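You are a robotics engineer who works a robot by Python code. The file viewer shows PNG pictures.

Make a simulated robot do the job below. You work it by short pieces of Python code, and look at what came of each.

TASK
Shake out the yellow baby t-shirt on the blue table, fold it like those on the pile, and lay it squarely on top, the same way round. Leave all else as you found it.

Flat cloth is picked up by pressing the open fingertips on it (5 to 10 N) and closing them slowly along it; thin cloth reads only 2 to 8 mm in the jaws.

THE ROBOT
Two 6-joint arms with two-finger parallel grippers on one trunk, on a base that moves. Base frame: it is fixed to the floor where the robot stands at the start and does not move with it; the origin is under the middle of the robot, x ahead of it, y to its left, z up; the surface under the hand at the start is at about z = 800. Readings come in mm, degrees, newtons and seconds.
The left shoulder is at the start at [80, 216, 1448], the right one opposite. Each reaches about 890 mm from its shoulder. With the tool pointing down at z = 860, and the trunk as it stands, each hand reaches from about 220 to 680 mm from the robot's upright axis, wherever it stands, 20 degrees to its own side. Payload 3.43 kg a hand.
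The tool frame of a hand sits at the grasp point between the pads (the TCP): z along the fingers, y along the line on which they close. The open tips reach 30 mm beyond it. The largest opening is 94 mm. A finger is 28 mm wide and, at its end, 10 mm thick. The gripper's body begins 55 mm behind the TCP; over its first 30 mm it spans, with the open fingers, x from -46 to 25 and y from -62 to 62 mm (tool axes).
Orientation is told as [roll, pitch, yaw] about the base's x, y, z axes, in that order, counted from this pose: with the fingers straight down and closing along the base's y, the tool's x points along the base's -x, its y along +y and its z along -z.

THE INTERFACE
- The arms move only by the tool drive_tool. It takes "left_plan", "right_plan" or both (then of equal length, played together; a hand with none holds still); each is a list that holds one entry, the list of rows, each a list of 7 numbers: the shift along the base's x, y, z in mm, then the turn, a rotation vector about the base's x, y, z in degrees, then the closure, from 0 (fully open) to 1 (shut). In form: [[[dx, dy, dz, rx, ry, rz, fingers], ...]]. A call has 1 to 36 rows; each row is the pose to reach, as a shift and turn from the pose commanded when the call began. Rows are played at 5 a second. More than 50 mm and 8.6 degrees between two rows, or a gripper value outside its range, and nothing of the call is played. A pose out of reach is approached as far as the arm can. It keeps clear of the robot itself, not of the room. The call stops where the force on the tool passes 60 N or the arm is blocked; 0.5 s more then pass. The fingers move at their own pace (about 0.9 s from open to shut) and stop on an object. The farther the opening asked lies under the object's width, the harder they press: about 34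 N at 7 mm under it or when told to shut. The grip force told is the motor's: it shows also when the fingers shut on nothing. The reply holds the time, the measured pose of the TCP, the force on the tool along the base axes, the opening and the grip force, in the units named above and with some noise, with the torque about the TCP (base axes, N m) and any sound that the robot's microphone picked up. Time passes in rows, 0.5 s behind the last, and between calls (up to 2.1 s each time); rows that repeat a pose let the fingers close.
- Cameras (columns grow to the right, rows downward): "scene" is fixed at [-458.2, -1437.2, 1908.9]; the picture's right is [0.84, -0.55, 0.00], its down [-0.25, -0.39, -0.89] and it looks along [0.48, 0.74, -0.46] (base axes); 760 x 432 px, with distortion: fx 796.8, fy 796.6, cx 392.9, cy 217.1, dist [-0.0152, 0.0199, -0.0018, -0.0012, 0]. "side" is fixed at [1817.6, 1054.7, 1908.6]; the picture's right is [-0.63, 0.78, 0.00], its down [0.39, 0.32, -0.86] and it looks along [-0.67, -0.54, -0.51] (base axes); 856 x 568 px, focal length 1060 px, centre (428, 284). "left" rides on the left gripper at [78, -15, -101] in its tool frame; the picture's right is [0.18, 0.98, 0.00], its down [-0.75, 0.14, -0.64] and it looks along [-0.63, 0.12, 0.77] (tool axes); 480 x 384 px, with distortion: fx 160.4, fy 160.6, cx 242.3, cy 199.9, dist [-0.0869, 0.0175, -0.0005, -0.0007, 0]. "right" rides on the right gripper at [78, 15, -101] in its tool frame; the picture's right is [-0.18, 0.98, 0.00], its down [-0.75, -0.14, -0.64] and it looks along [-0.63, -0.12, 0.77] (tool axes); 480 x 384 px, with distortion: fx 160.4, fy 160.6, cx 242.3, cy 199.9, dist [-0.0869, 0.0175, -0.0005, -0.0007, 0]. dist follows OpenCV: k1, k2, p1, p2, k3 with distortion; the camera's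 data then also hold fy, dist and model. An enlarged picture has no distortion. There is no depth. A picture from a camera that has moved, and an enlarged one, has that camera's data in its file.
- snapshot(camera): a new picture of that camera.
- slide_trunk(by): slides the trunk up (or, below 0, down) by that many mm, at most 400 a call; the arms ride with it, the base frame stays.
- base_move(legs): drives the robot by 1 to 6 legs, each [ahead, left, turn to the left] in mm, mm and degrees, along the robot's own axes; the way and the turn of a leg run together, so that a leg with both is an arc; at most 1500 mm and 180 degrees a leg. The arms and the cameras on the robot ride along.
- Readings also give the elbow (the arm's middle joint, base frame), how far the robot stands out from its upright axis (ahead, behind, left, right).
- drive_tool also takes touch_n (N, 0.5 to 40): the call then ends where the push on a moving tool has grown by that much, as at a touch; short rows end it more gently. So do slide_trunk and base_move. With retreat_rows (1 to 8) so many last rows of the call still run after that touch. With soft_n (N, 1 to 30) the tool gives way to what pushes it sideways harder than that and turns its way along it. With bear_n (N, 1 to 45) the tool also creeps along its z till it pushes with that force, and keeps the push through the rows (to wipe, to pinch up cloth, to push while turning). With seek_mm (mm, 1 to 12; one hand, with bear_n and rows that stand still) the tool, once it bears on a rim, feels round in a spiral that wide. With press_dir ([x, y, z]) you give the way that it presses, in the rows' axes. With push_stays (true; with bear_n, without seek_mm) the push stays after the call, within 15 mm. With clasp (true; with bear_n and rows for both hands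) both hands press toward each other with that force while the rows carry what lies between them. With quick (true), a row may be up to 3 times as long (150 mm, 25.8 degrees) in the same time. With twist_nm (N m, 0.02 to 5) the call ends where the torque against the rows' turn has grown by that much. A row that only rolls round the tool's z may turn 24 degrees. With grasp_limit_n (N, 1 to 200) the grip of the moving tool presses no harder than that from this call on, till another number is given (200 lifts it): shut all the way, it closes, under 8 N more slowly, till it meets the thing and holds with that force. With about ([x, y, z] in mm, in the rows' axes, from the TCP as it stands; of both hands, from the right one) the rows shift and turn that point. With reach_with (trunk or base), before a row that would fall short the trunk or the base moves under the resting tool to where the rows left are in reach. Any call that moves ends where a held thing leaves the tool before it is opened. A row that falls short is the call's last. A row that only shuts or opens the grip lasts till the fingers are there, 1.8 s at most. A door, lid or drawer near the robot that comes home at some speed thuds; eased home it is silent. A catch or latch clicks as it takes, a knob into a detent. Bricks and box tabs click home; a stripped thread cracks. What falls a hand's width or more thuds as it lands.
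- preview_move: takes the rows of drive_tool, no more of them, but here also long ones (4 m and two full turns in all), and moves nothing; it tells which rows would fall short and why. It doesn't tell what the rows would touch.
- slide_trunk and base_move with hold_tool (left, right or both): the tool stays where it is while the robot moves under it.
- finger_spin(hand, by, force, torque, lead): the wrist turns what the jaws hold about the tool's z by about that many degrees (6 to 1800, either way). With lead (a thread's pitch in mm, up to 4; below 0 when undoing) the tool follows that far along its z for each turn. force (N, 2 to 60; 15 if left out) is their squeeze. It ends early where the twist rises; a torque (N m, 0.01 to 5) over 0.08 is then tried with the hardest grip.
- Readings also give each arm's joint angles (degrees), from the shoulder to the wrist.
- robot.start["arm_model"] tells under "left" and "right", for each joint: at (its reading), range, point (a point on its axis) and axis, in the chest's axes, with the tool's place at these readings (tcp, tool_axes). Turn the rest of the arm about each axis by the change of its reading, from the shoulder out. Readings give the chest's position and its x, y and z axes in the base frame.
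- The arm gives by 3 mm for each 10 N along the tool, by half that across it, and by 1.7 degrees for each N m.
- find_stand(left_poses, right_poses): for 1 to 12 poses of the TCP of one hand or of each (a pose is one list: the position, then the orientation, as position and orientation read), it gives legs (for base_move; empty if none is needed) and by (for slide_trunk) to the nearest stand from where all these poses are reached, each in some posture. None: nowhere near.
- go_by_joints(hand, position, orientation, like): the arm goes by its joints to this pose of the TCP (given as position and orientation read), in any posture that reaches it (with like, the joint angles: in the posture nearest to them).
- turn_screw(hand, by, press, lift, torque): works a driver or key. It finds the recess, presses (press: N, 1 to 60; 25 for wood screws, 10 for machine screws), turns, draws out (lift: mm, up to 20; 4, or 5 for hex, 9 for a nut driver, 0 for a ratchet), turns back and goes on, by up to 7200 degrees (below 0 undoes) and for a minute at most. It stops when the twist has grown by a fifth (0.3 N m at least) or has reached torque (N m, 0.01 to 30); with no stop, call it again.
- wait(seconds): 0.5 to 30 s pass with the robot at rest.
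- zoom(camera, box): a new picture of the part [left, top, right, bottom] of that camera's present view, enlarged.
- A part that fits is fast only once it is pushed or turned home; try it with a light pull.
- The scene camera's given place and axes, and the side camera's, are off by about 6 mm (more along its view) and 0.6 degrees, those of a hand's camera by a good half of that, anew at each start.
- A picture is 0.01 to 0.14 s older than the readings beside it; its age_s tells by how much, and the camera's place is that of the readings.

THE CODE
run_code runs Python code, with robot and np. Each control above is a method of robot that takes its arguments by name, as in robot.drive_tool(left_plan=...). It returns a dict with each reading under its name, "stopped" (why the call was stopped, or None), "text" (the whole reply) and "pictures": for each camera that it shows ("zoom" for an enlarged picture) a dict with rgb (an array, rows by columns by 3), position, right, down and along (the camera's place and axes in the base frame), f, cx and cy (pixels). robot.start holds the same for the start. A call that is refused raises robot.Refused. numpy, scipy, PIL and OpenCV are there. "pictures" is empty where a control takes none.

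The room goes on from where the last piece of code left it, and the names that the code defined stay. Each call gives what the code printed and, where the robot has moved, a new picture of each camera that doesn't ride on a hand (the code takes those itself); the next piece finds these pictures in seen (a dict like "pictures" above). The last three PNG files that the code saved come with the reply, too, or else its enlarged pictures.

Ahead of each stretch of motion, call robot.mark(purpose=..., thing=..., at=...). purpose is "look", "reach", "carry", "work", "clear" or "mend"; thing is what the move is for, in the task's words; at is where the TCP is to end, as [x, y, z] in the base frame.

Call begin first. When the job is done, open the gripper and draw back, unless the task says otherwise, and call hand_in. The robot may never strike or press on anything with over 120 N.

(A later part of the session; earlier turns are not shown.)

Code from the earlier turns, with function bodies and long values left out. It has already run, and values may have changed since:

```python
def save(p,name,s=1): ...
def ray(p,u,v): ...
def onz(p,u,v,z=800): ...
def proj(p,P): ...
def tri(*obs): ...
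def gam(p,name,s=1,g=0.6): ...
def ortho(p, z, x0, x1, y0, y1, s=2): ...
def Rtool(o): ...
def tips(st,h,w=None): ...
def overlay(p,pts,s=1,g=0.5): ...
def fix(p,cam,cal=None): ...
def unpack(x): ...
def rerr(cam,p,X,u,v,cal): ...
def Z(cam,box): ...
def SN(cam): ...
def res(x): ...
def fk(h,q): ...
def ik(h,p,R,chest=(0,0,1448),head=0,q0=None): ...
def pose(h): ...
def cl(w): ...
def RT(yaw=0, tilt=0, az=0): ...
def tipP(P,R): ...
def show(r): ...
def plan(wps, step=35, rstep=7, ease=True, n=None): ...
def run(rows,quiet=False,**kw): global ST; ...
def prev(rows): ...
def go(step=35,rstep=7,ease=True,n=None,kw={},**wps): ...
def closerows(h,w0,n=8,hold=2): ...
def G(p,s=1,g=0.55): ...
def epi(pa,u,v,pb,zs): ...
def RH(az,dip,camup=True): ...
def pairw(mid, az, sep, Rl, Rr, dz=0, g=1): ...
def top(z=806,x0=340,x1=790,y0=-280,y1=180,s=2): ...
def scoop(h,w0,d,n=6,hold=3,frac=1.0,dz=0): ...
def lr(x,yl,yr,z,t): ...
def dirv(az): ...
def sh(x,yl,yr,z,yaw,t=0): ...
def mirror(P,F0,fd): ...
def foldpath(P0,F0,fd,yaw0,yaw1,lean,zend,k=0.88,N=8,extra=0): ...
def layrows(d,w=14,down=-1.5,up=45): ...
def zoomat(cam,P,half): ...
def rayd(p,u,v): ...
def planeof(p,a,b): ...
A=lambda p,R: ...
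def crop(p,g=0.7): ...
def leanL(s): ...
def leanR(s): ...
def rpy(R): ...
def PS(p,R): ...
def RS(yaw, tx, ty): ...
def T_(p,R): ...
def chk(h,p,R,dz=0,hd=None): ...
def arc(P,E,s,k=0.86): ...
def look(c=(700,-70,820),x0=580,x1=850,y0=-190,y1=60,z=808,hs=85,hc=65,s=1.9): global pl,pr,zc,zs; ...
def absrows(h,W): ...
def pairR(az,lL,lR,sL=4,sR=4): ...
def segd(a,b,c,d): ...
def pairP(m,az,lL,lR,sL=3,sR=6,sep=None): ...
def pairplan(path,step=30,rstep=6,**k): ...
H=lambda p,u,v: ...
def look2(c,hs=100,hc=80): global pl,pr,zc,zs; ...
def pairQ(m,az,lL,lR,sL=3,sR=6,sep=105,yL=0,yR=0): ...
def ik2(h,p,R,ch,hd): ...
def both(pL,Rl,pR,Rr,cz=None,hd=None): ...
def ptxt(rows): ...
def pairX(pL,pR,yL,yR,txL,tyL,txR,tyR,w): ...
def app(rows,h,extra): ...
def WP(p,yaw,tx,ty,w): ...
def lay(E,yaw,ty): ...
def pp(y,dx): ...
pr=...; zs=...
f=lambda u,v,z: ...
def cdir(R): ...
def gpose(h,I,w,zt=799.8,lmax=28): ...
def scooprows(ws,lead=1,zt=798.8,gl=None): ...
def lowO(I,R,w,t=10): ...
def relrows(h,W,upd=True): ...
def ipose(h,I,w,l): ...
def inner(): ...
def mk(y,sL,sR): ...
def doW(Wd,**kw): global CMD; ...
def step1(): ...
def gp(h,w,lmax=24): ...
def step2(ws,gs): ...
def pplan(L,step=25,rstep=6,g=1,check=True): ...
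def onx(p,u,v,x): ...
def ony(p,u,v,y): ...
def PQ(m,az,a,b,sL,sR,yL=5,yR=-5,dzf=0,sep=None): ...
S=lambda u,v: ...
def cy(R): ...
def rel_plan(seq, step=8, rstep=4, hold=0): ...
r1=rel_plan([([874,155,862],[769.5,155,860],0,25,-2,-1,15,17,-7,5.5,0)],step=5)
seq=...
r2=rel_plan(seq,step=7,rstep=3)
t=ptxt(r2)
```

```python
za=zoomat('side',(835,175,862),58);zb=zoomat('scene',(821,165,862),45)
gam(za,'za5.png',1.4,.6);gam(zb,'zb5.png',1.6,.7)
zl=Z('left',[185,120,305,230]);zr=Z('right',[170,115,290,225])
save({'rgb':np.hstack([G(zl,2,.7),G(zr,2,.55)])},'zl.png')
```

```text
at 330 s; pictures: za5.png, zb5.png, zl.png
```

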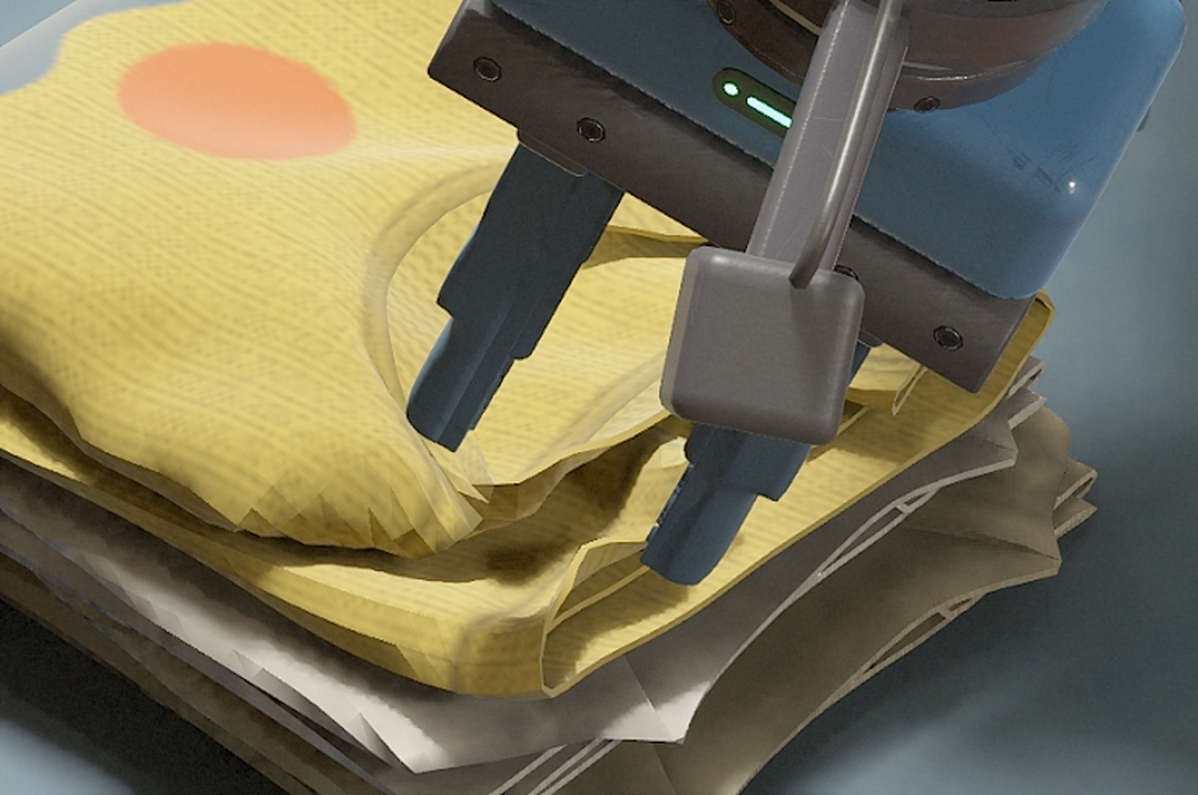

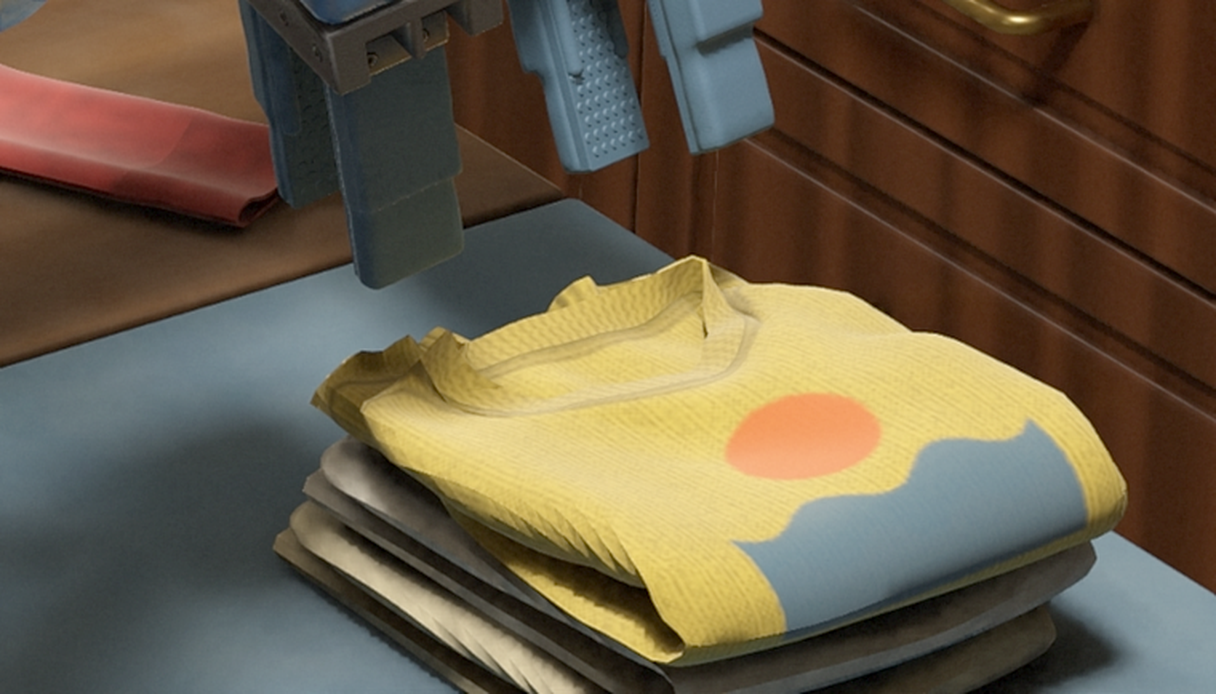

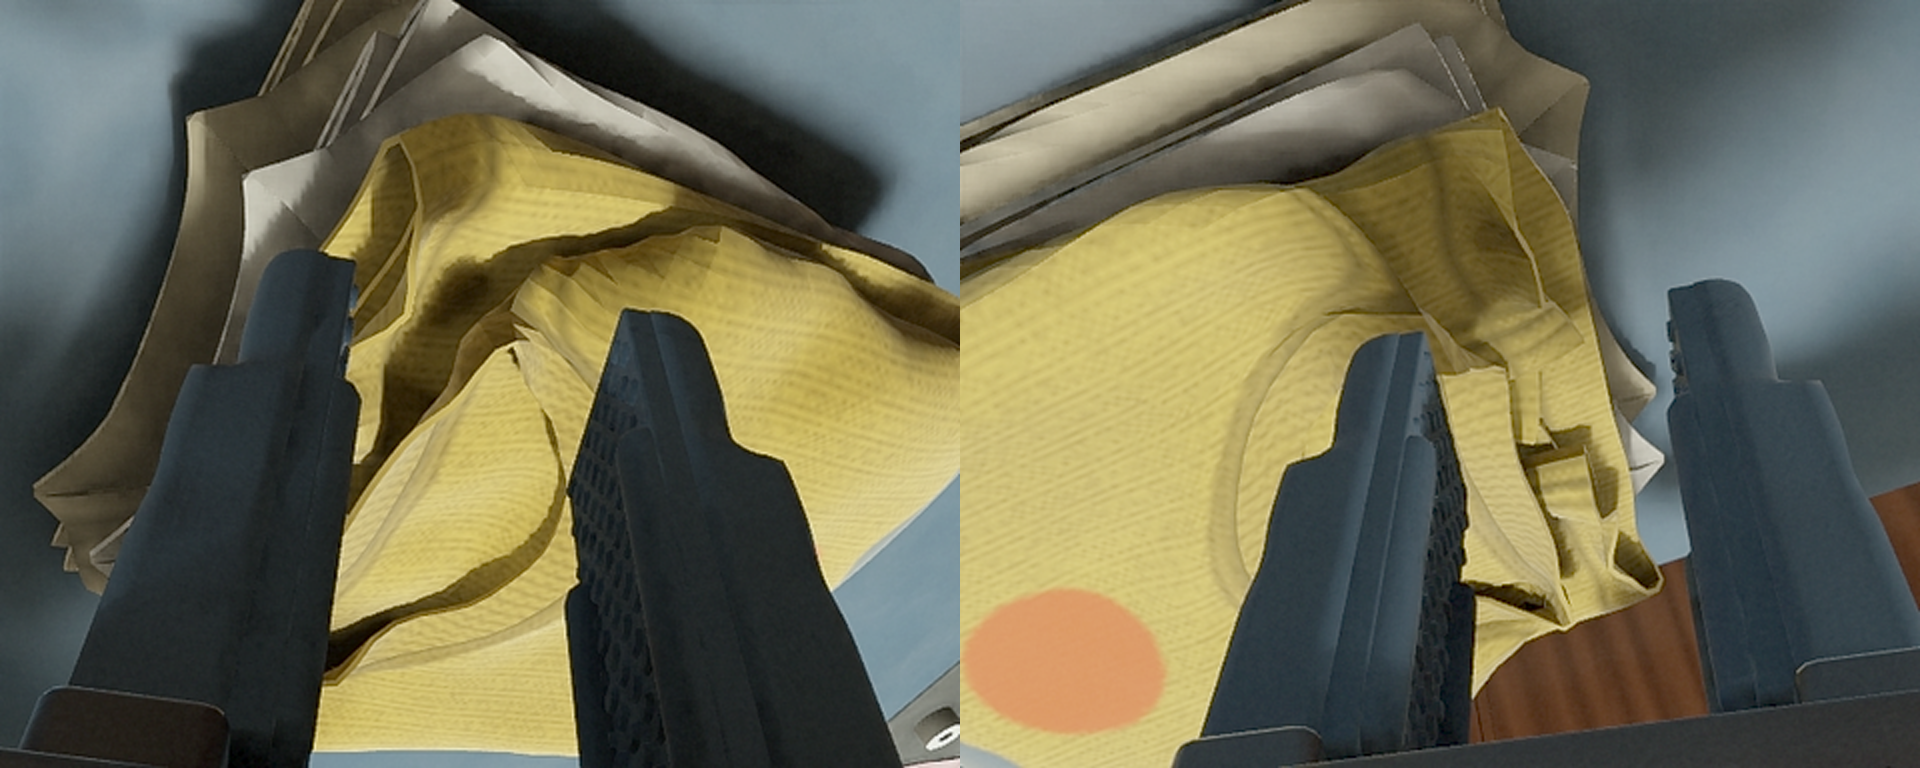

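```python
A=lambda u,v:(za,u/1.4,v/1.4);B=lambda u,v:(zb,u/1.6,v/1.6);Lz=lambda u,v:(zl,u/2,v/2);Rz=lambda u,v:(zr,(u-960)/2,v/2)
print('far tip',tri(A(490,487),B(695,257),Lz(515,345),Rz(1567,628)))
print('near tip',tri(B(440,330),Lz(330,680)),tri(B(440,330),Rz(1445,372)))
print('far seam',tri(A(440,552),Lz(540,265)),'far seam2',tri(A(480,515),Lz(514,295)),'far corner',tri(A(245,528),Lz(720,228)))
print('near corner',tri(B(365,405),Rz(1300,187)),'near seam',tri(B(420,360),Rz(1420,313)))
print('hem far',tri(A(548,695),Lz(392,142)),'hem near',tri(B(312,403),Rz(1500,110)),tri(A(1045,293),Rz(1500,110)))
print('flap top far',tri(A(585,545),Lz(410,315)),tri(A(585,545),Rz(1625,535)),'flap top near',tri(B(410,337),Rz(1545,305)))
print('sun',tri(A(237,100),B(803,436),Rz(1065,660)))
print('front neck',tri(A(388,300),B(650,392)))
```

```text
far tip (array([865.8, 182.4, 867.7]), [2.5, 2.4, 0.4, 0.6])
near tip (array([781.7, 179.6, 870.8]), [3.9, 3.9]) (array([780.2, 183.6, 870.9]), [0.2, 0.2])
far seam (array([873.5, 175.2, 854.4]), [0.5, 0.5]) far seam2 (array([870.8, 182.2, 862.7]), [1.5, 1.5]) far corner (array([891.1, 149.2, 857.5]), [0.0, 0.0])
near corner (array([748.2, 174.3, 861.3]), [1.2, 1.2]) near seam (array([773.1, 182.9, 864.2]), [0.2, 0.2])
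hem far (array([881. , 204.7, 845.8]), [0.7, 0.7]) hem near (array([755.3, 205.5, 846.9]), [0.1, 0.1]) (array([755. , 204.3, 848.8]), [1.4, 1.4])
flap top far (array([860.5, 194.8, 857.7]), [0.7, 0.7]) (array([858.6, 197.3, 855.4]), [4.3, 4.3]) flap top near (array([784.1, 202.1, 859.5]), [0.3, 0.3])
sun (array([820.8,  84.5, 869.9]), [1.1, 1.3, 2.0])
front neck (array([825.4, 135. , 858.8]), [10.9, 10.9])
at 330 s; pictures: none, as the robot has not moved
```

```python
def OP(OL,OR,a,b,sL,sR,yL,yR,w):
    _,Rl,_,Rr=pairQ([0,0,0],0,a,b,sL=sL,sR=sR,yL=yL,yR=yR)
    return np.array(OL)-cy(Rl)*w/2,Rl,np.array(OR)-cy(Rr)*w/2,Rr
for cz in (1290,1270):
    print(cz)
    both(*OP([869,192,853],[773,193,856],27,0,-1,14,15,-5,26),cz=cz)
    both(*OP([869,192,853],[773,193,856],27,0,-1,14,15,-5,3),cz=cz)
    both(*OP([869,222,864],[773,223,866],27,-4,-1,16,18,-5,3),cz=cz)
    both(*OP([869,245,864],[773,245,866],27,-6,-1,18,20,-5,22),cz=cz)
```

```text
1290
[872. 181. 859.] [772. 180. 856.] L [  54.   27.  -99. -165.] 0.0 R [ 36.  -8. -80.  40.] 0.0 clear 96
[869. 191. 854.] [773. 192. 856.] L [  55.   27.  -99. -166.] 0.0 R [ 30.  -8. -77.  41.] 0.0 clear 92
[869. 221. 865.] [773. 222. 866.] L [  55.   27. -101. -165.] 0.0 R [ 30.  -7. -74.  43.] 0.0 clear 97
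[873. 236. 869.] [772. 234. 865.] L [  53.   27. -101. -164.] 0.0 R [ 33.  -7. -72.  45.] 0.0 clear 101
1270
[872. 181. 859.] [772. 180. 856.] L [  57.   28. -102. -163.] 0.0 R [ 41.  -8. -84.  40.] 0.0 clear 96
[869. 191. 854.] [773. 192. 856.] L [  58.   28. -102. -164.] 0.0 R [ 36.  -8. -81.  41.] 0.0 clear 92
[869. 221. 865.] [773. 222. 866.] L [  58.   28. -104. -163.] 0.0 R [ 36.  -7. -78.  43.] 0.0 clear 97
[873. 236. 869.] [772. 234. 865.] L [  56.   28. -104. -163.] 0.0 R [ 38.  -6. -76.  44.] 0.0 clear 101
at 330 s; pictures: none, as the robot has not moved
```

```python
def oplan(seq,step=8,rstep=4,hold=0,check=False):
    Wd={'left':[],'right':[]}
    for a in seq:
        pL,Rl,pR,Rr=OP(*a[:9])
        if check: both(pL,Rl,pR,Rr)
        Wd['left'].append((T_(pL,Rl),Rl,cl(a[9])));Wd['right'].append((T_(pR,Rr),Rr,cl(a[9])))
    rows=plan(Wd,step=step,rstep=rstep)
    for h in rows:
        for _ in range(hold): rows[h]=np.vstack([rows[h],rows[h][-1]])
    return rows
rows=oplan([([869,194,893],[773,195,896],27,-1,-1,14,15,-5,27,27)],step=12,check=True)
t=ptxt(rows);print(t[:400])
if t.startswith('every row'):
    robot.mark(purpose='reach',thing='collar tips of the yellow t-shirt',at=[820,187,886])
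    run(rows,quiet=True)
    ST=robot.slide_trunk(by=-39);show(ST)
    CH=tuple(ST['chest position']);HD=ST['robot x, y, heading'][2]
    zb=zoomat('scene',(821,165,862),45);gam(zb,'zb5.png',1.6,.7)
    za=zoomat('side',(850,175,862),58);gam(za,'za5.png',1.2,.6)
    zl=Z('left',[185,120,305,230]);zr=Z('right',[170,115,290,225])
    save({'rgb':np.hstack([G(zl,2,.7),G(zr,2,.55)])},'zl.png')
```

```text
[872. 182. 899.] [772. 182. 895.] L [  54.   27.  -99. -165.] 0.0 R [ 37.  -7. -80.  40.] 0.0 clear 99
every row is in reach
stopped: None t 333.5
left [871.9 195.5 886.8] [26.5, -5.8, -166.3] tip [872.4 182.1 860.5] F [-1.2, -1.5, 0.5] w 28.3 g 0.1 q [15.0, 44.0, 0.0, 55.0, 27.0, -99.0, -165.0]
right [765.2 181.3 885.8] [2.4, -13.9, -5.5] tip [772.4 181.9 857.2] F [2.2, 1.8, 1.5] w 26.1 g 0.1 q [-45.0, 54.0, 0.0, 38.0, -7.0, -80.0, 40.0]
chest [153.0, 46.2, 1291.0] [155.5, 46.8, -10.7] []
at 333 s; pictures: scene, side, zb5.png, za5.png, zl.png
```

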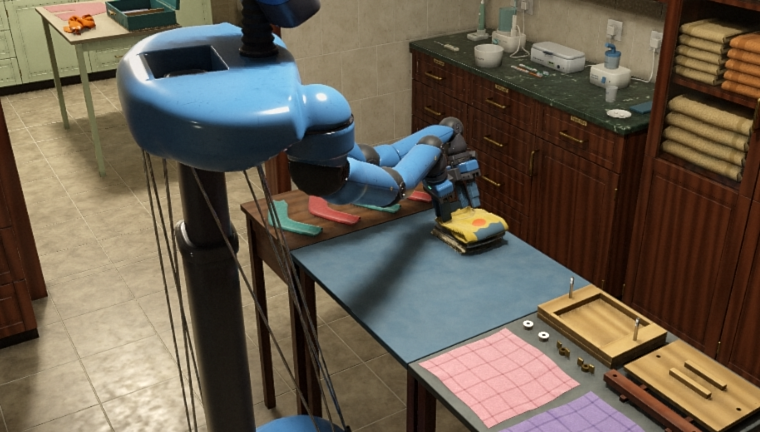

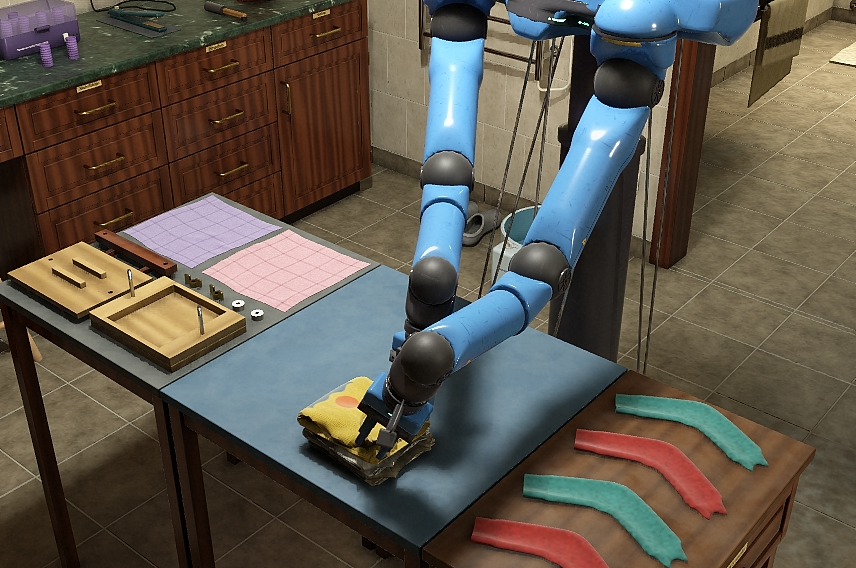

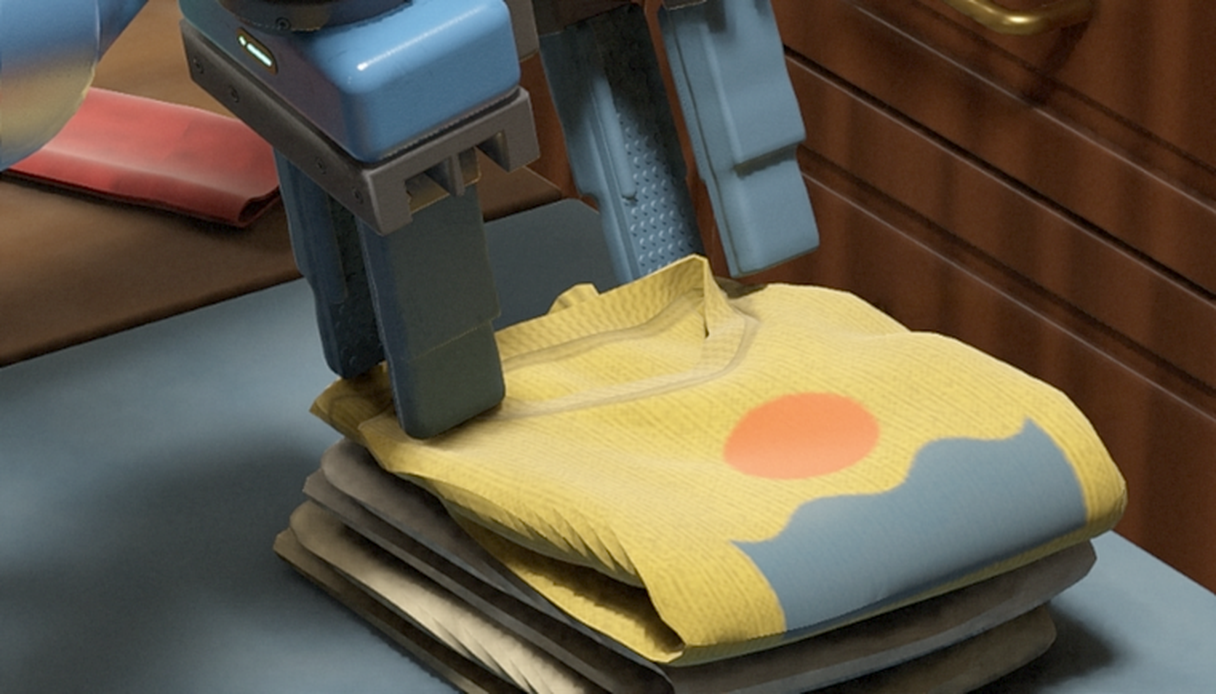

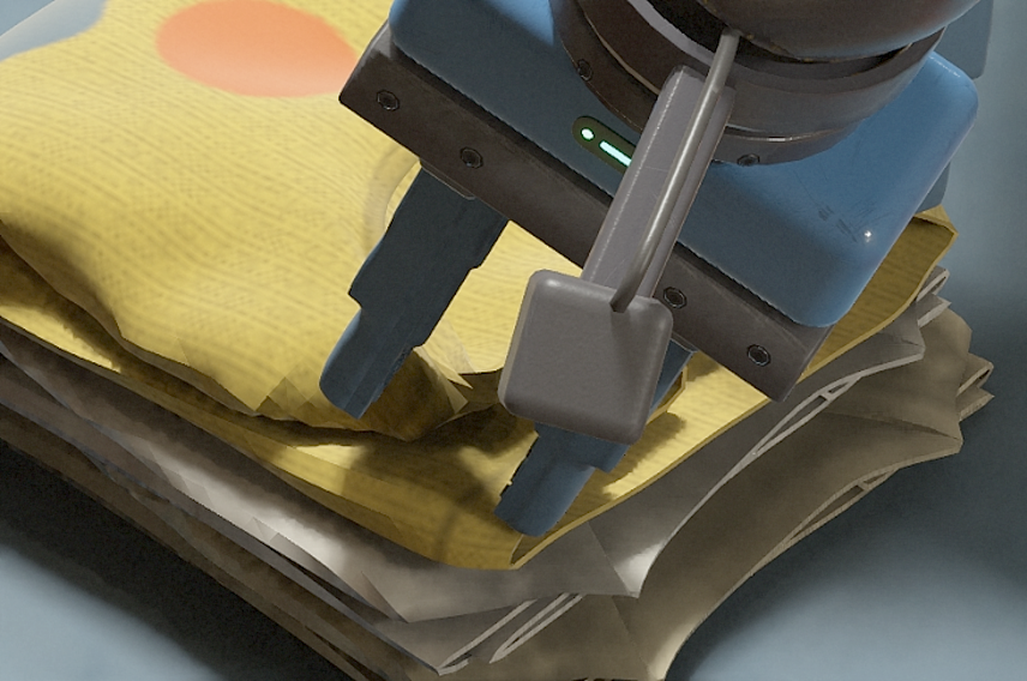

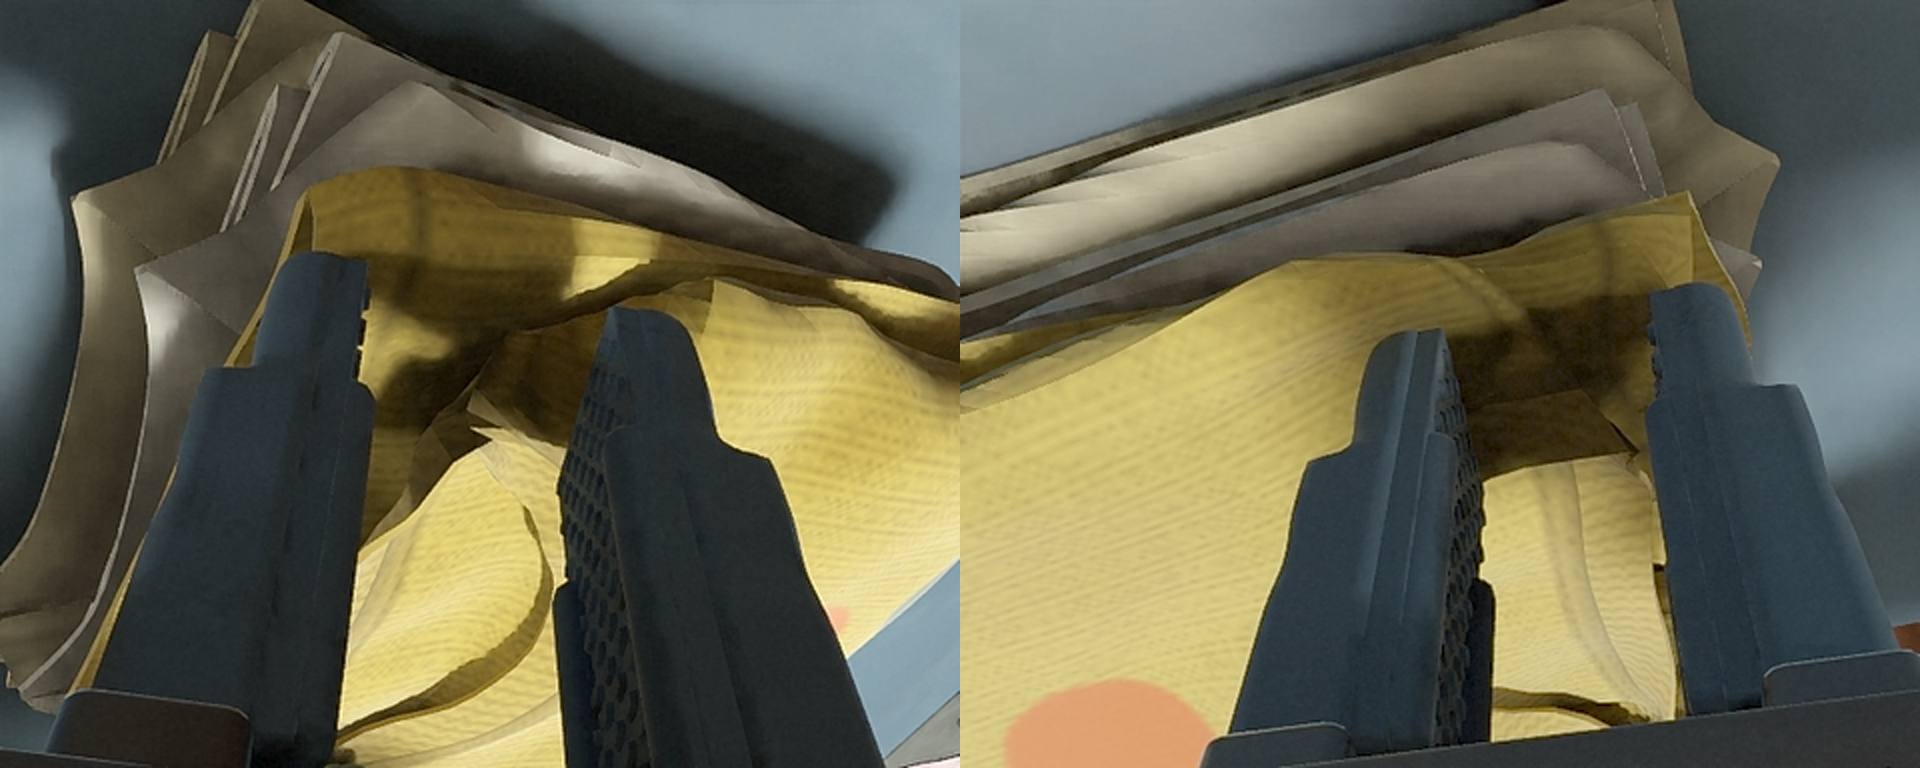

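```python
robot.mark(purpose='work',thing='draw the collar of the yellow t-shirt out to the edge of the pile',at=[820,203,892])
def closerows():
    Wd={'left':[],'right':[]}
    for OL,OR,w,g in (([869,192,852],[773,194,855.5],27,23),([869,190,851],[773,193,855],24,18),([869,190,851],[773,193,855],19,13),([869,190,851],[773,193,855],14,0),([869,190,851],[773,193,855],7,0),([869,190,851],[773,193,855],3,0),([869,190,851],[773,193,855],3,0),([869,190,851],[773,193,855],3,0),
                      ([869,191,855],[773,194,859],3,0),([869,195,860],[773,197,863],3,0),([869,200,863],[773,202,865],3,0)):
        pL,Rl,pR,Rr=OP(OL,OR,27,-1,-1,14,15,-5,w)
        Wd['left'].append((pL,Rl,cl(g)));Wd['right'].append((pR,Rr,cl(g)))
    return {h:absrows(h,Wd[h]) for h in Wd}
rows=closerows();t=ptxt(rows);print(t[:400])
def look3():
    global za,zb,zl,zr
    zb=zoomat('scene',(821,150,862),50);gam(zb,'zb5.png',1.6,.7)
    za=zoomat('side',(850,160,858),70);gam(za,'za5.png',1.3,.6)
    zl=Z('left',[185,120,305,230]);zr=Z('right',[170,115,290,225])
    save({'rgb':np.hstack([G(zl,2,.65),G(zr,2,.5)])},'zl.png')
if t.startswith('every row'):
    run(rows);look3()
```

```text
every row is in reach
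stopped: None t 336.6
left [868.1 211.8 889.7] [26.5, -5.9, -166.3] tip [868.6 198.4 863.4] F [-2.1, -1.1, -0.6] w 2.5 g 6.7 q [17.0, 44.0, 0.0, 56.0, 28.0, -101.0, -166.0]
right [765.7 199.9 893.2] [2.2, -14.2, -5.4] tip [773.  200.3 864.6] F [1.0, 0.4, -0.1] w 2.0 g 34.1 q [-47.0, 59.0, 0.0, 30.0, -8.0, -77.0, 42.0]
chest [153.1, 46.3, 1291.0] [155.5, 46.8, -10.7] []
at 337 s; pictures: scene, side, zb5.png, za5.png, zl.png
```

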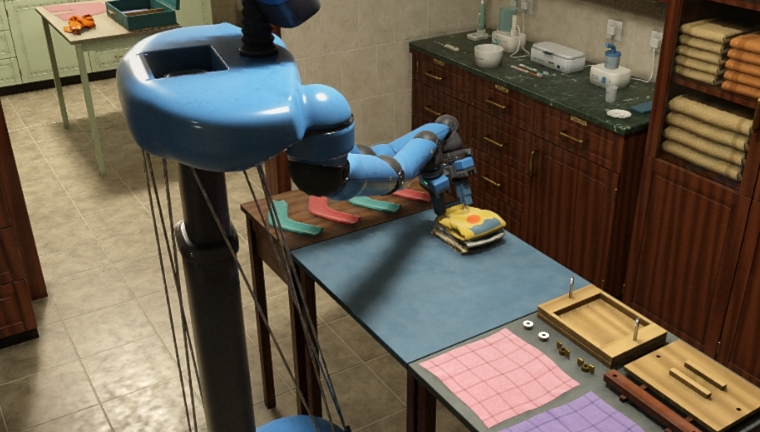

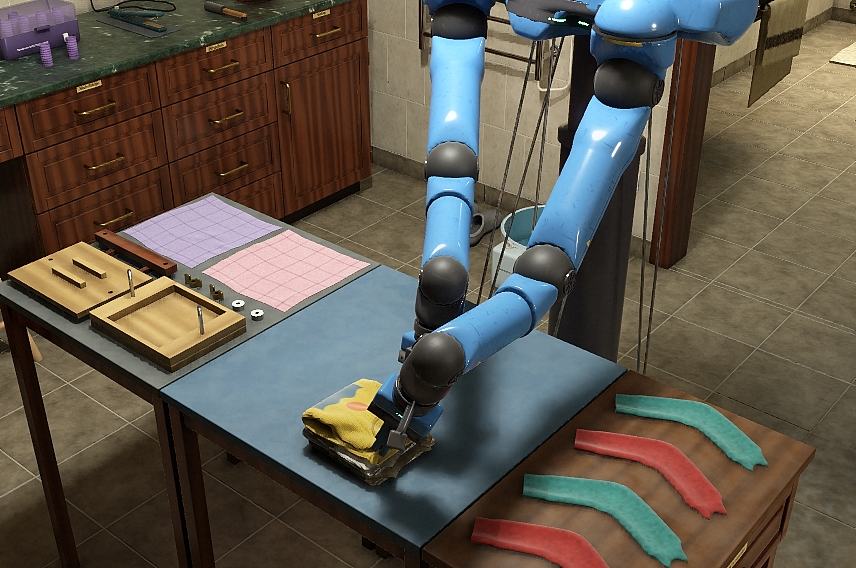

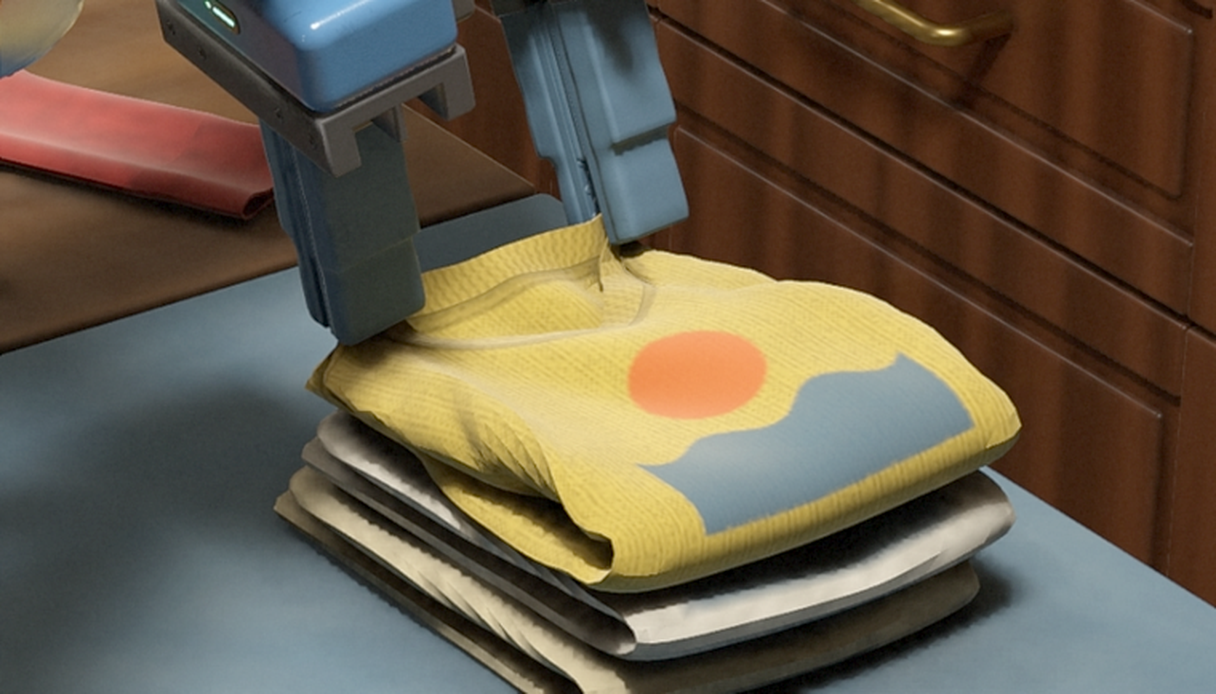

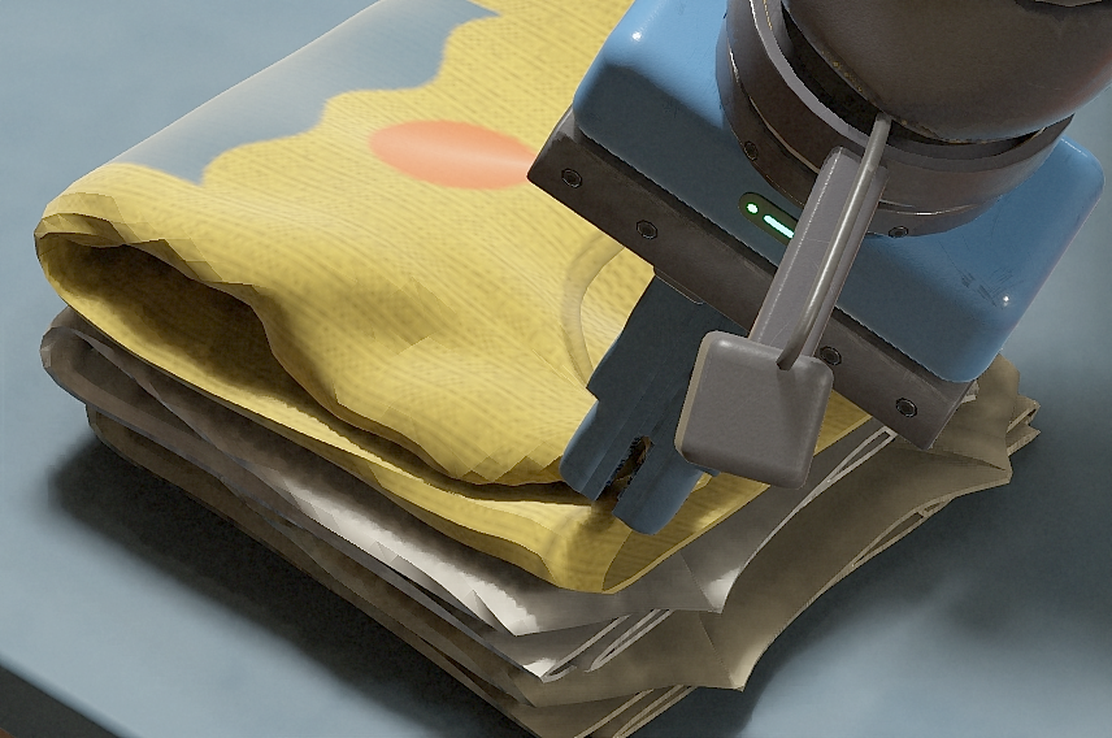

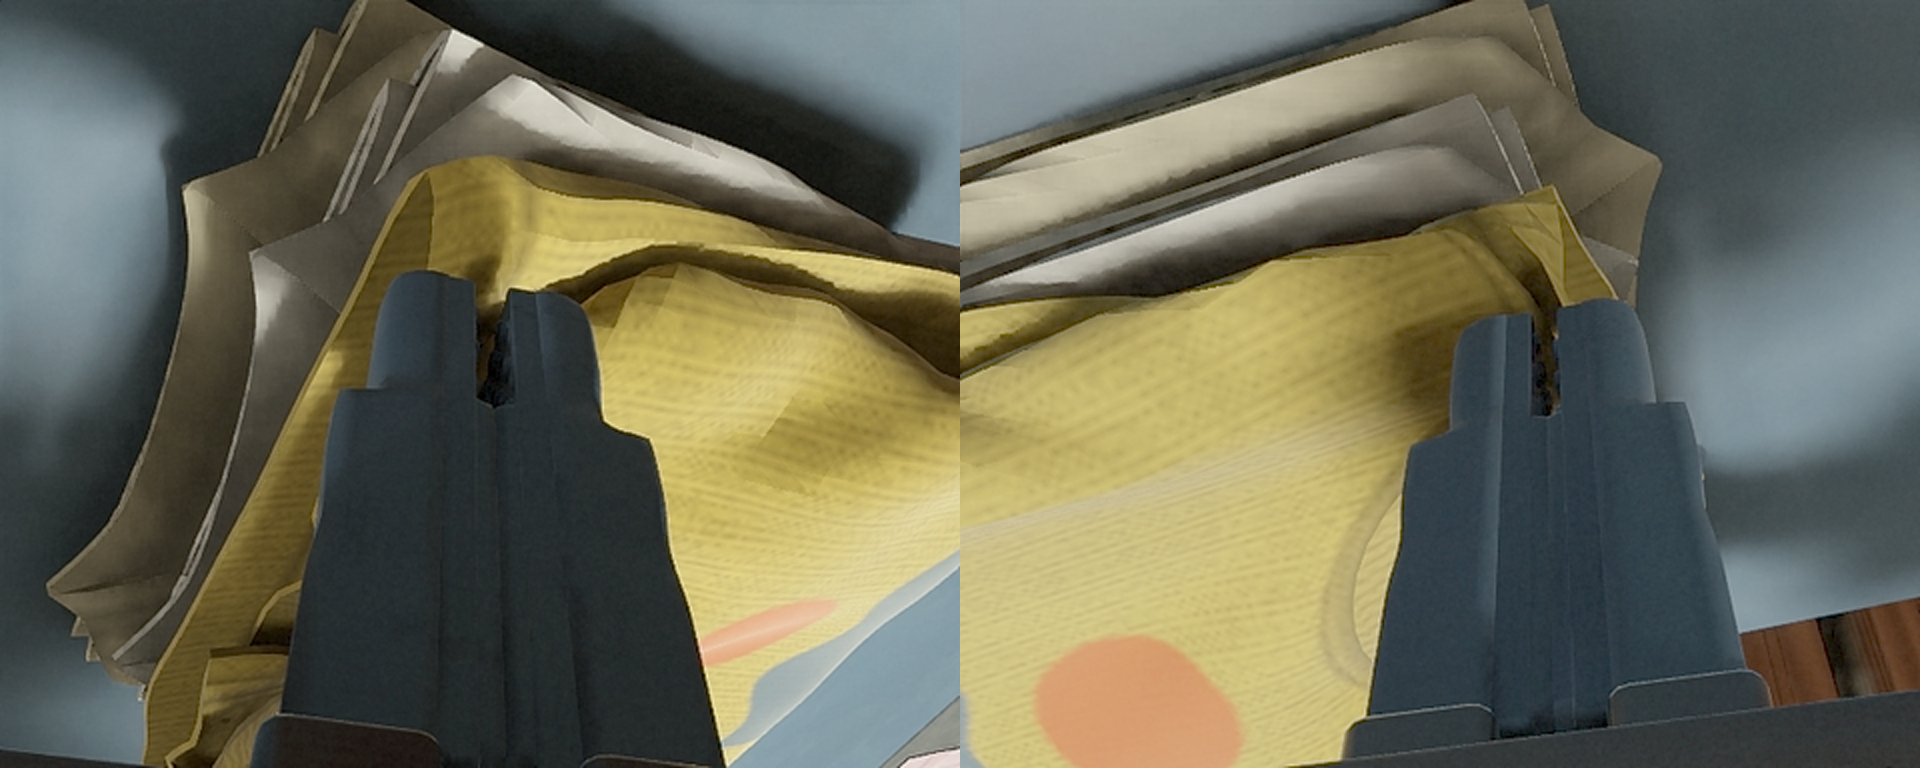

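```python
A=lambda u,v:(za,u/1.3,v/1.3)
pl=SN('left');pr=SN('right')
print('far fold',tri(A(38,235),B(1020,425)))
print('sun',tri(A(455,155),B(697,373),Rz(1140,715)))
print('hem far',tri(A(612,592),Lz(422,175)),'hem near',tri(B(307,388),Rz(1553,187)))
print('far corner',tri(A(463,480),Lz(680,265)))
print('pile far',tri(A(42,355),B(1013,515)))
save({'rgb':np.hstack([G(pl,2,0.7),G(pr,2,0.6)])},'lr.png')
```

```text
far fold (array([889.3,  47.6, 862. ]), [0.1, 0.1])
sun (array([820.4, 107.3, 870.9]), [1.7, 1.5, 1.8])
hem far (array([885.3, 206.6, 845.6]), [0.4, 0.4]) hem near (array([754.5, 205.8, 843.4]), [0.4, 0.4])
far corner (array([885.6, 165.8, 853.9]), [0.1, 0.1])
pile far (array([891.2,  49.1, 831.7]), [0.7, 0.7])
at 337 s; pictures: lr.png
```

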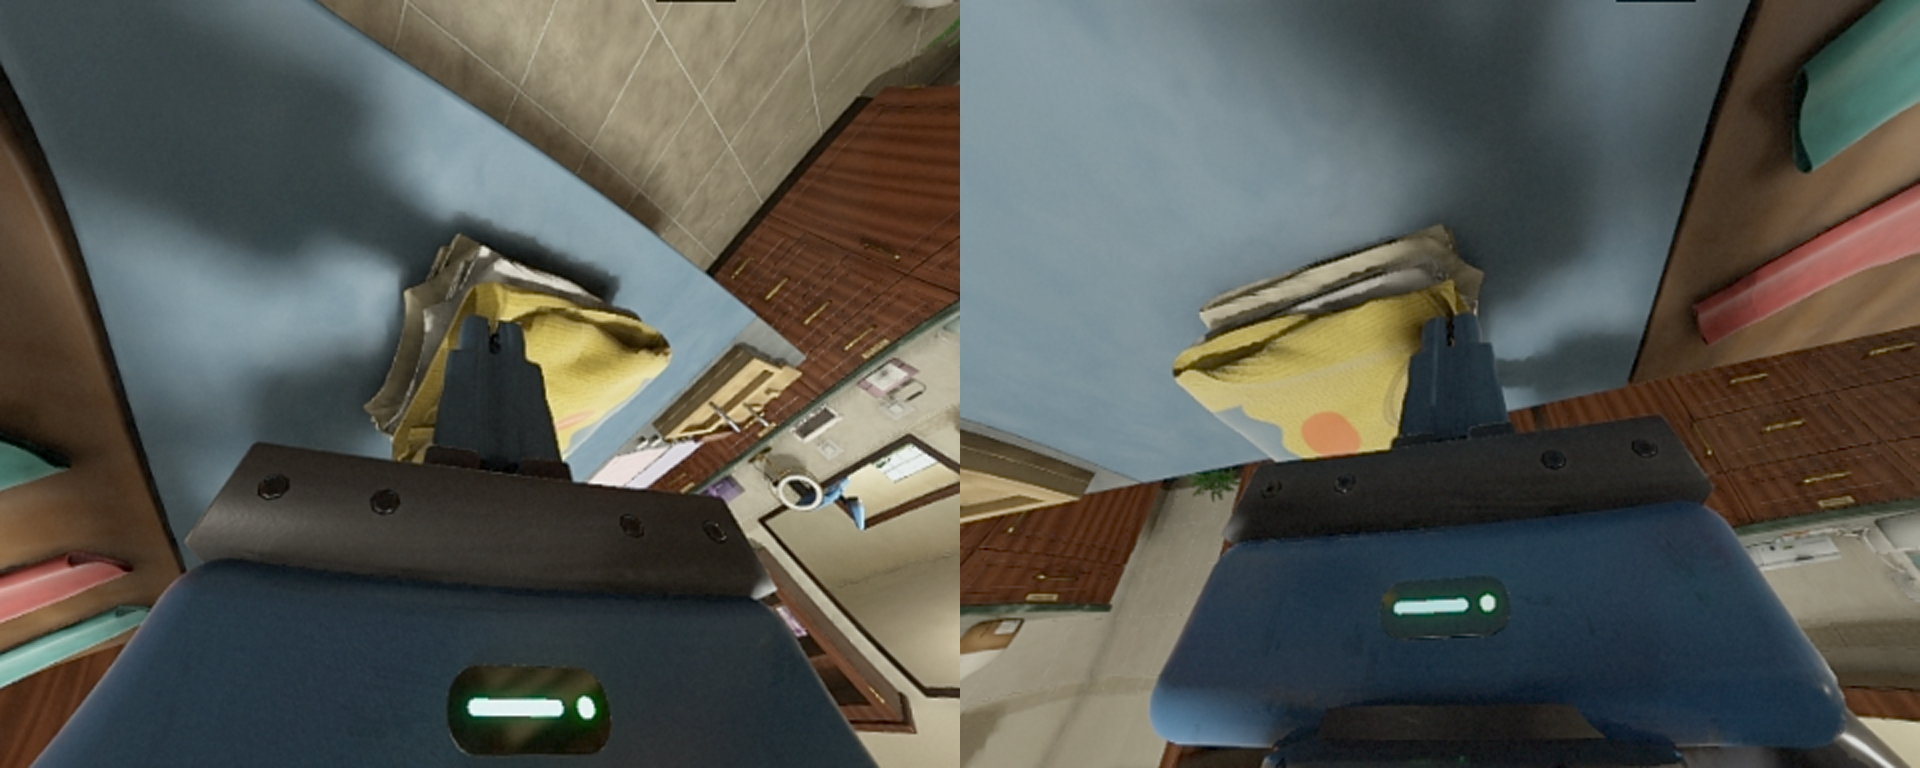

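```python
def relrows2():
    Wd={'left':[],'right':[]}
    for IL,IR,b,sR,w,g in (([870,201,862],[773,202,863],-2,15,3,0),([870,205,859],[773,205,859],-3,15,3,0),([870,205,857],[773,205,857],-3,16,3,16),([870,205,857],[773,205,857],-4,16,10,16),([870,205,857],[773,205,857],-4,16,16,16),
                     ([870,210,862],[773,210,862],-5,17,16,16),([870,218,861],[773,218,861],-5,17,16,16),([870,220,853],[773,220,854],-5,17,16,16),([870,220,848],[773,220,849],-5,17,16,16),([870,220,848],[773,220,849],-5,17,16,16),
                     ([870,220,862],[773,220,863],-5,17,16,16),([871,214,885],[772,213,885],-5,17,16,16),([871,205,900],[772,204,900],-5,17,16,16)):
        _,Rl,_,Rr=pairQ([0,0,0],0,27,b,sL=-1,sR=sR,yL=17,yR=-5)
        Wd['left'].append((np.array(IL)+cy(Rl)*w/2,Rl,cl(g)));Wd['right'].append((np.array(IR)+cy(Rr)*w/2,Rr,cl(g)))
    both(Wd['left'][8][0],Wd['left'][8][1],Wd['right'][8][0],Wd['right'][8][1])
    return {h:absrows(h,Wd[h]) for h in Wd}
rows=relrows2();t=ptxt(rows);print(t[:400])
if t.startswith('every row'):
    robot.mark(purpose='work',thing='lay the collar of the yellow t-shirt flat',at=[820,215,928])
    run(rows);look((821,135,850),720,930,0,250,855,95,70,1.85)
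```

```text
[868. 227. 844.] [774. 228. 850.] L [  52.   27.  -98. -168.] 0.0 R [ 24.  -7. -68.  45.] 0.0 clear 99
every row is in reach
stopped: None t 339.7
left [867.8 224.9 922.4] [26.2, -6.8, -164.0] tip [868.4 211.5 896.1] F [-1.0, 0.4, 1.0] w 15.7 g 0.0 q [18.0, 44.0, 0.0, 61.0, 28.0, -106.0, -162.0]
right [764.4 209.  929.2] [6.7, -16.2, -6.6] tip [772.9 211.5 901.1] F [-0.3, 0.1, -0.8] w 15.8 g 0.1 q [-47.0, 54.0, 0.0, 45.0, -6.0, -83.0, 42.0]
chest [153.1, 45.9, 1290.9] [155.4, 46.7, -10.7] []
at 340 s; pictures: scene, side, lr.png, z.png, o.png
```

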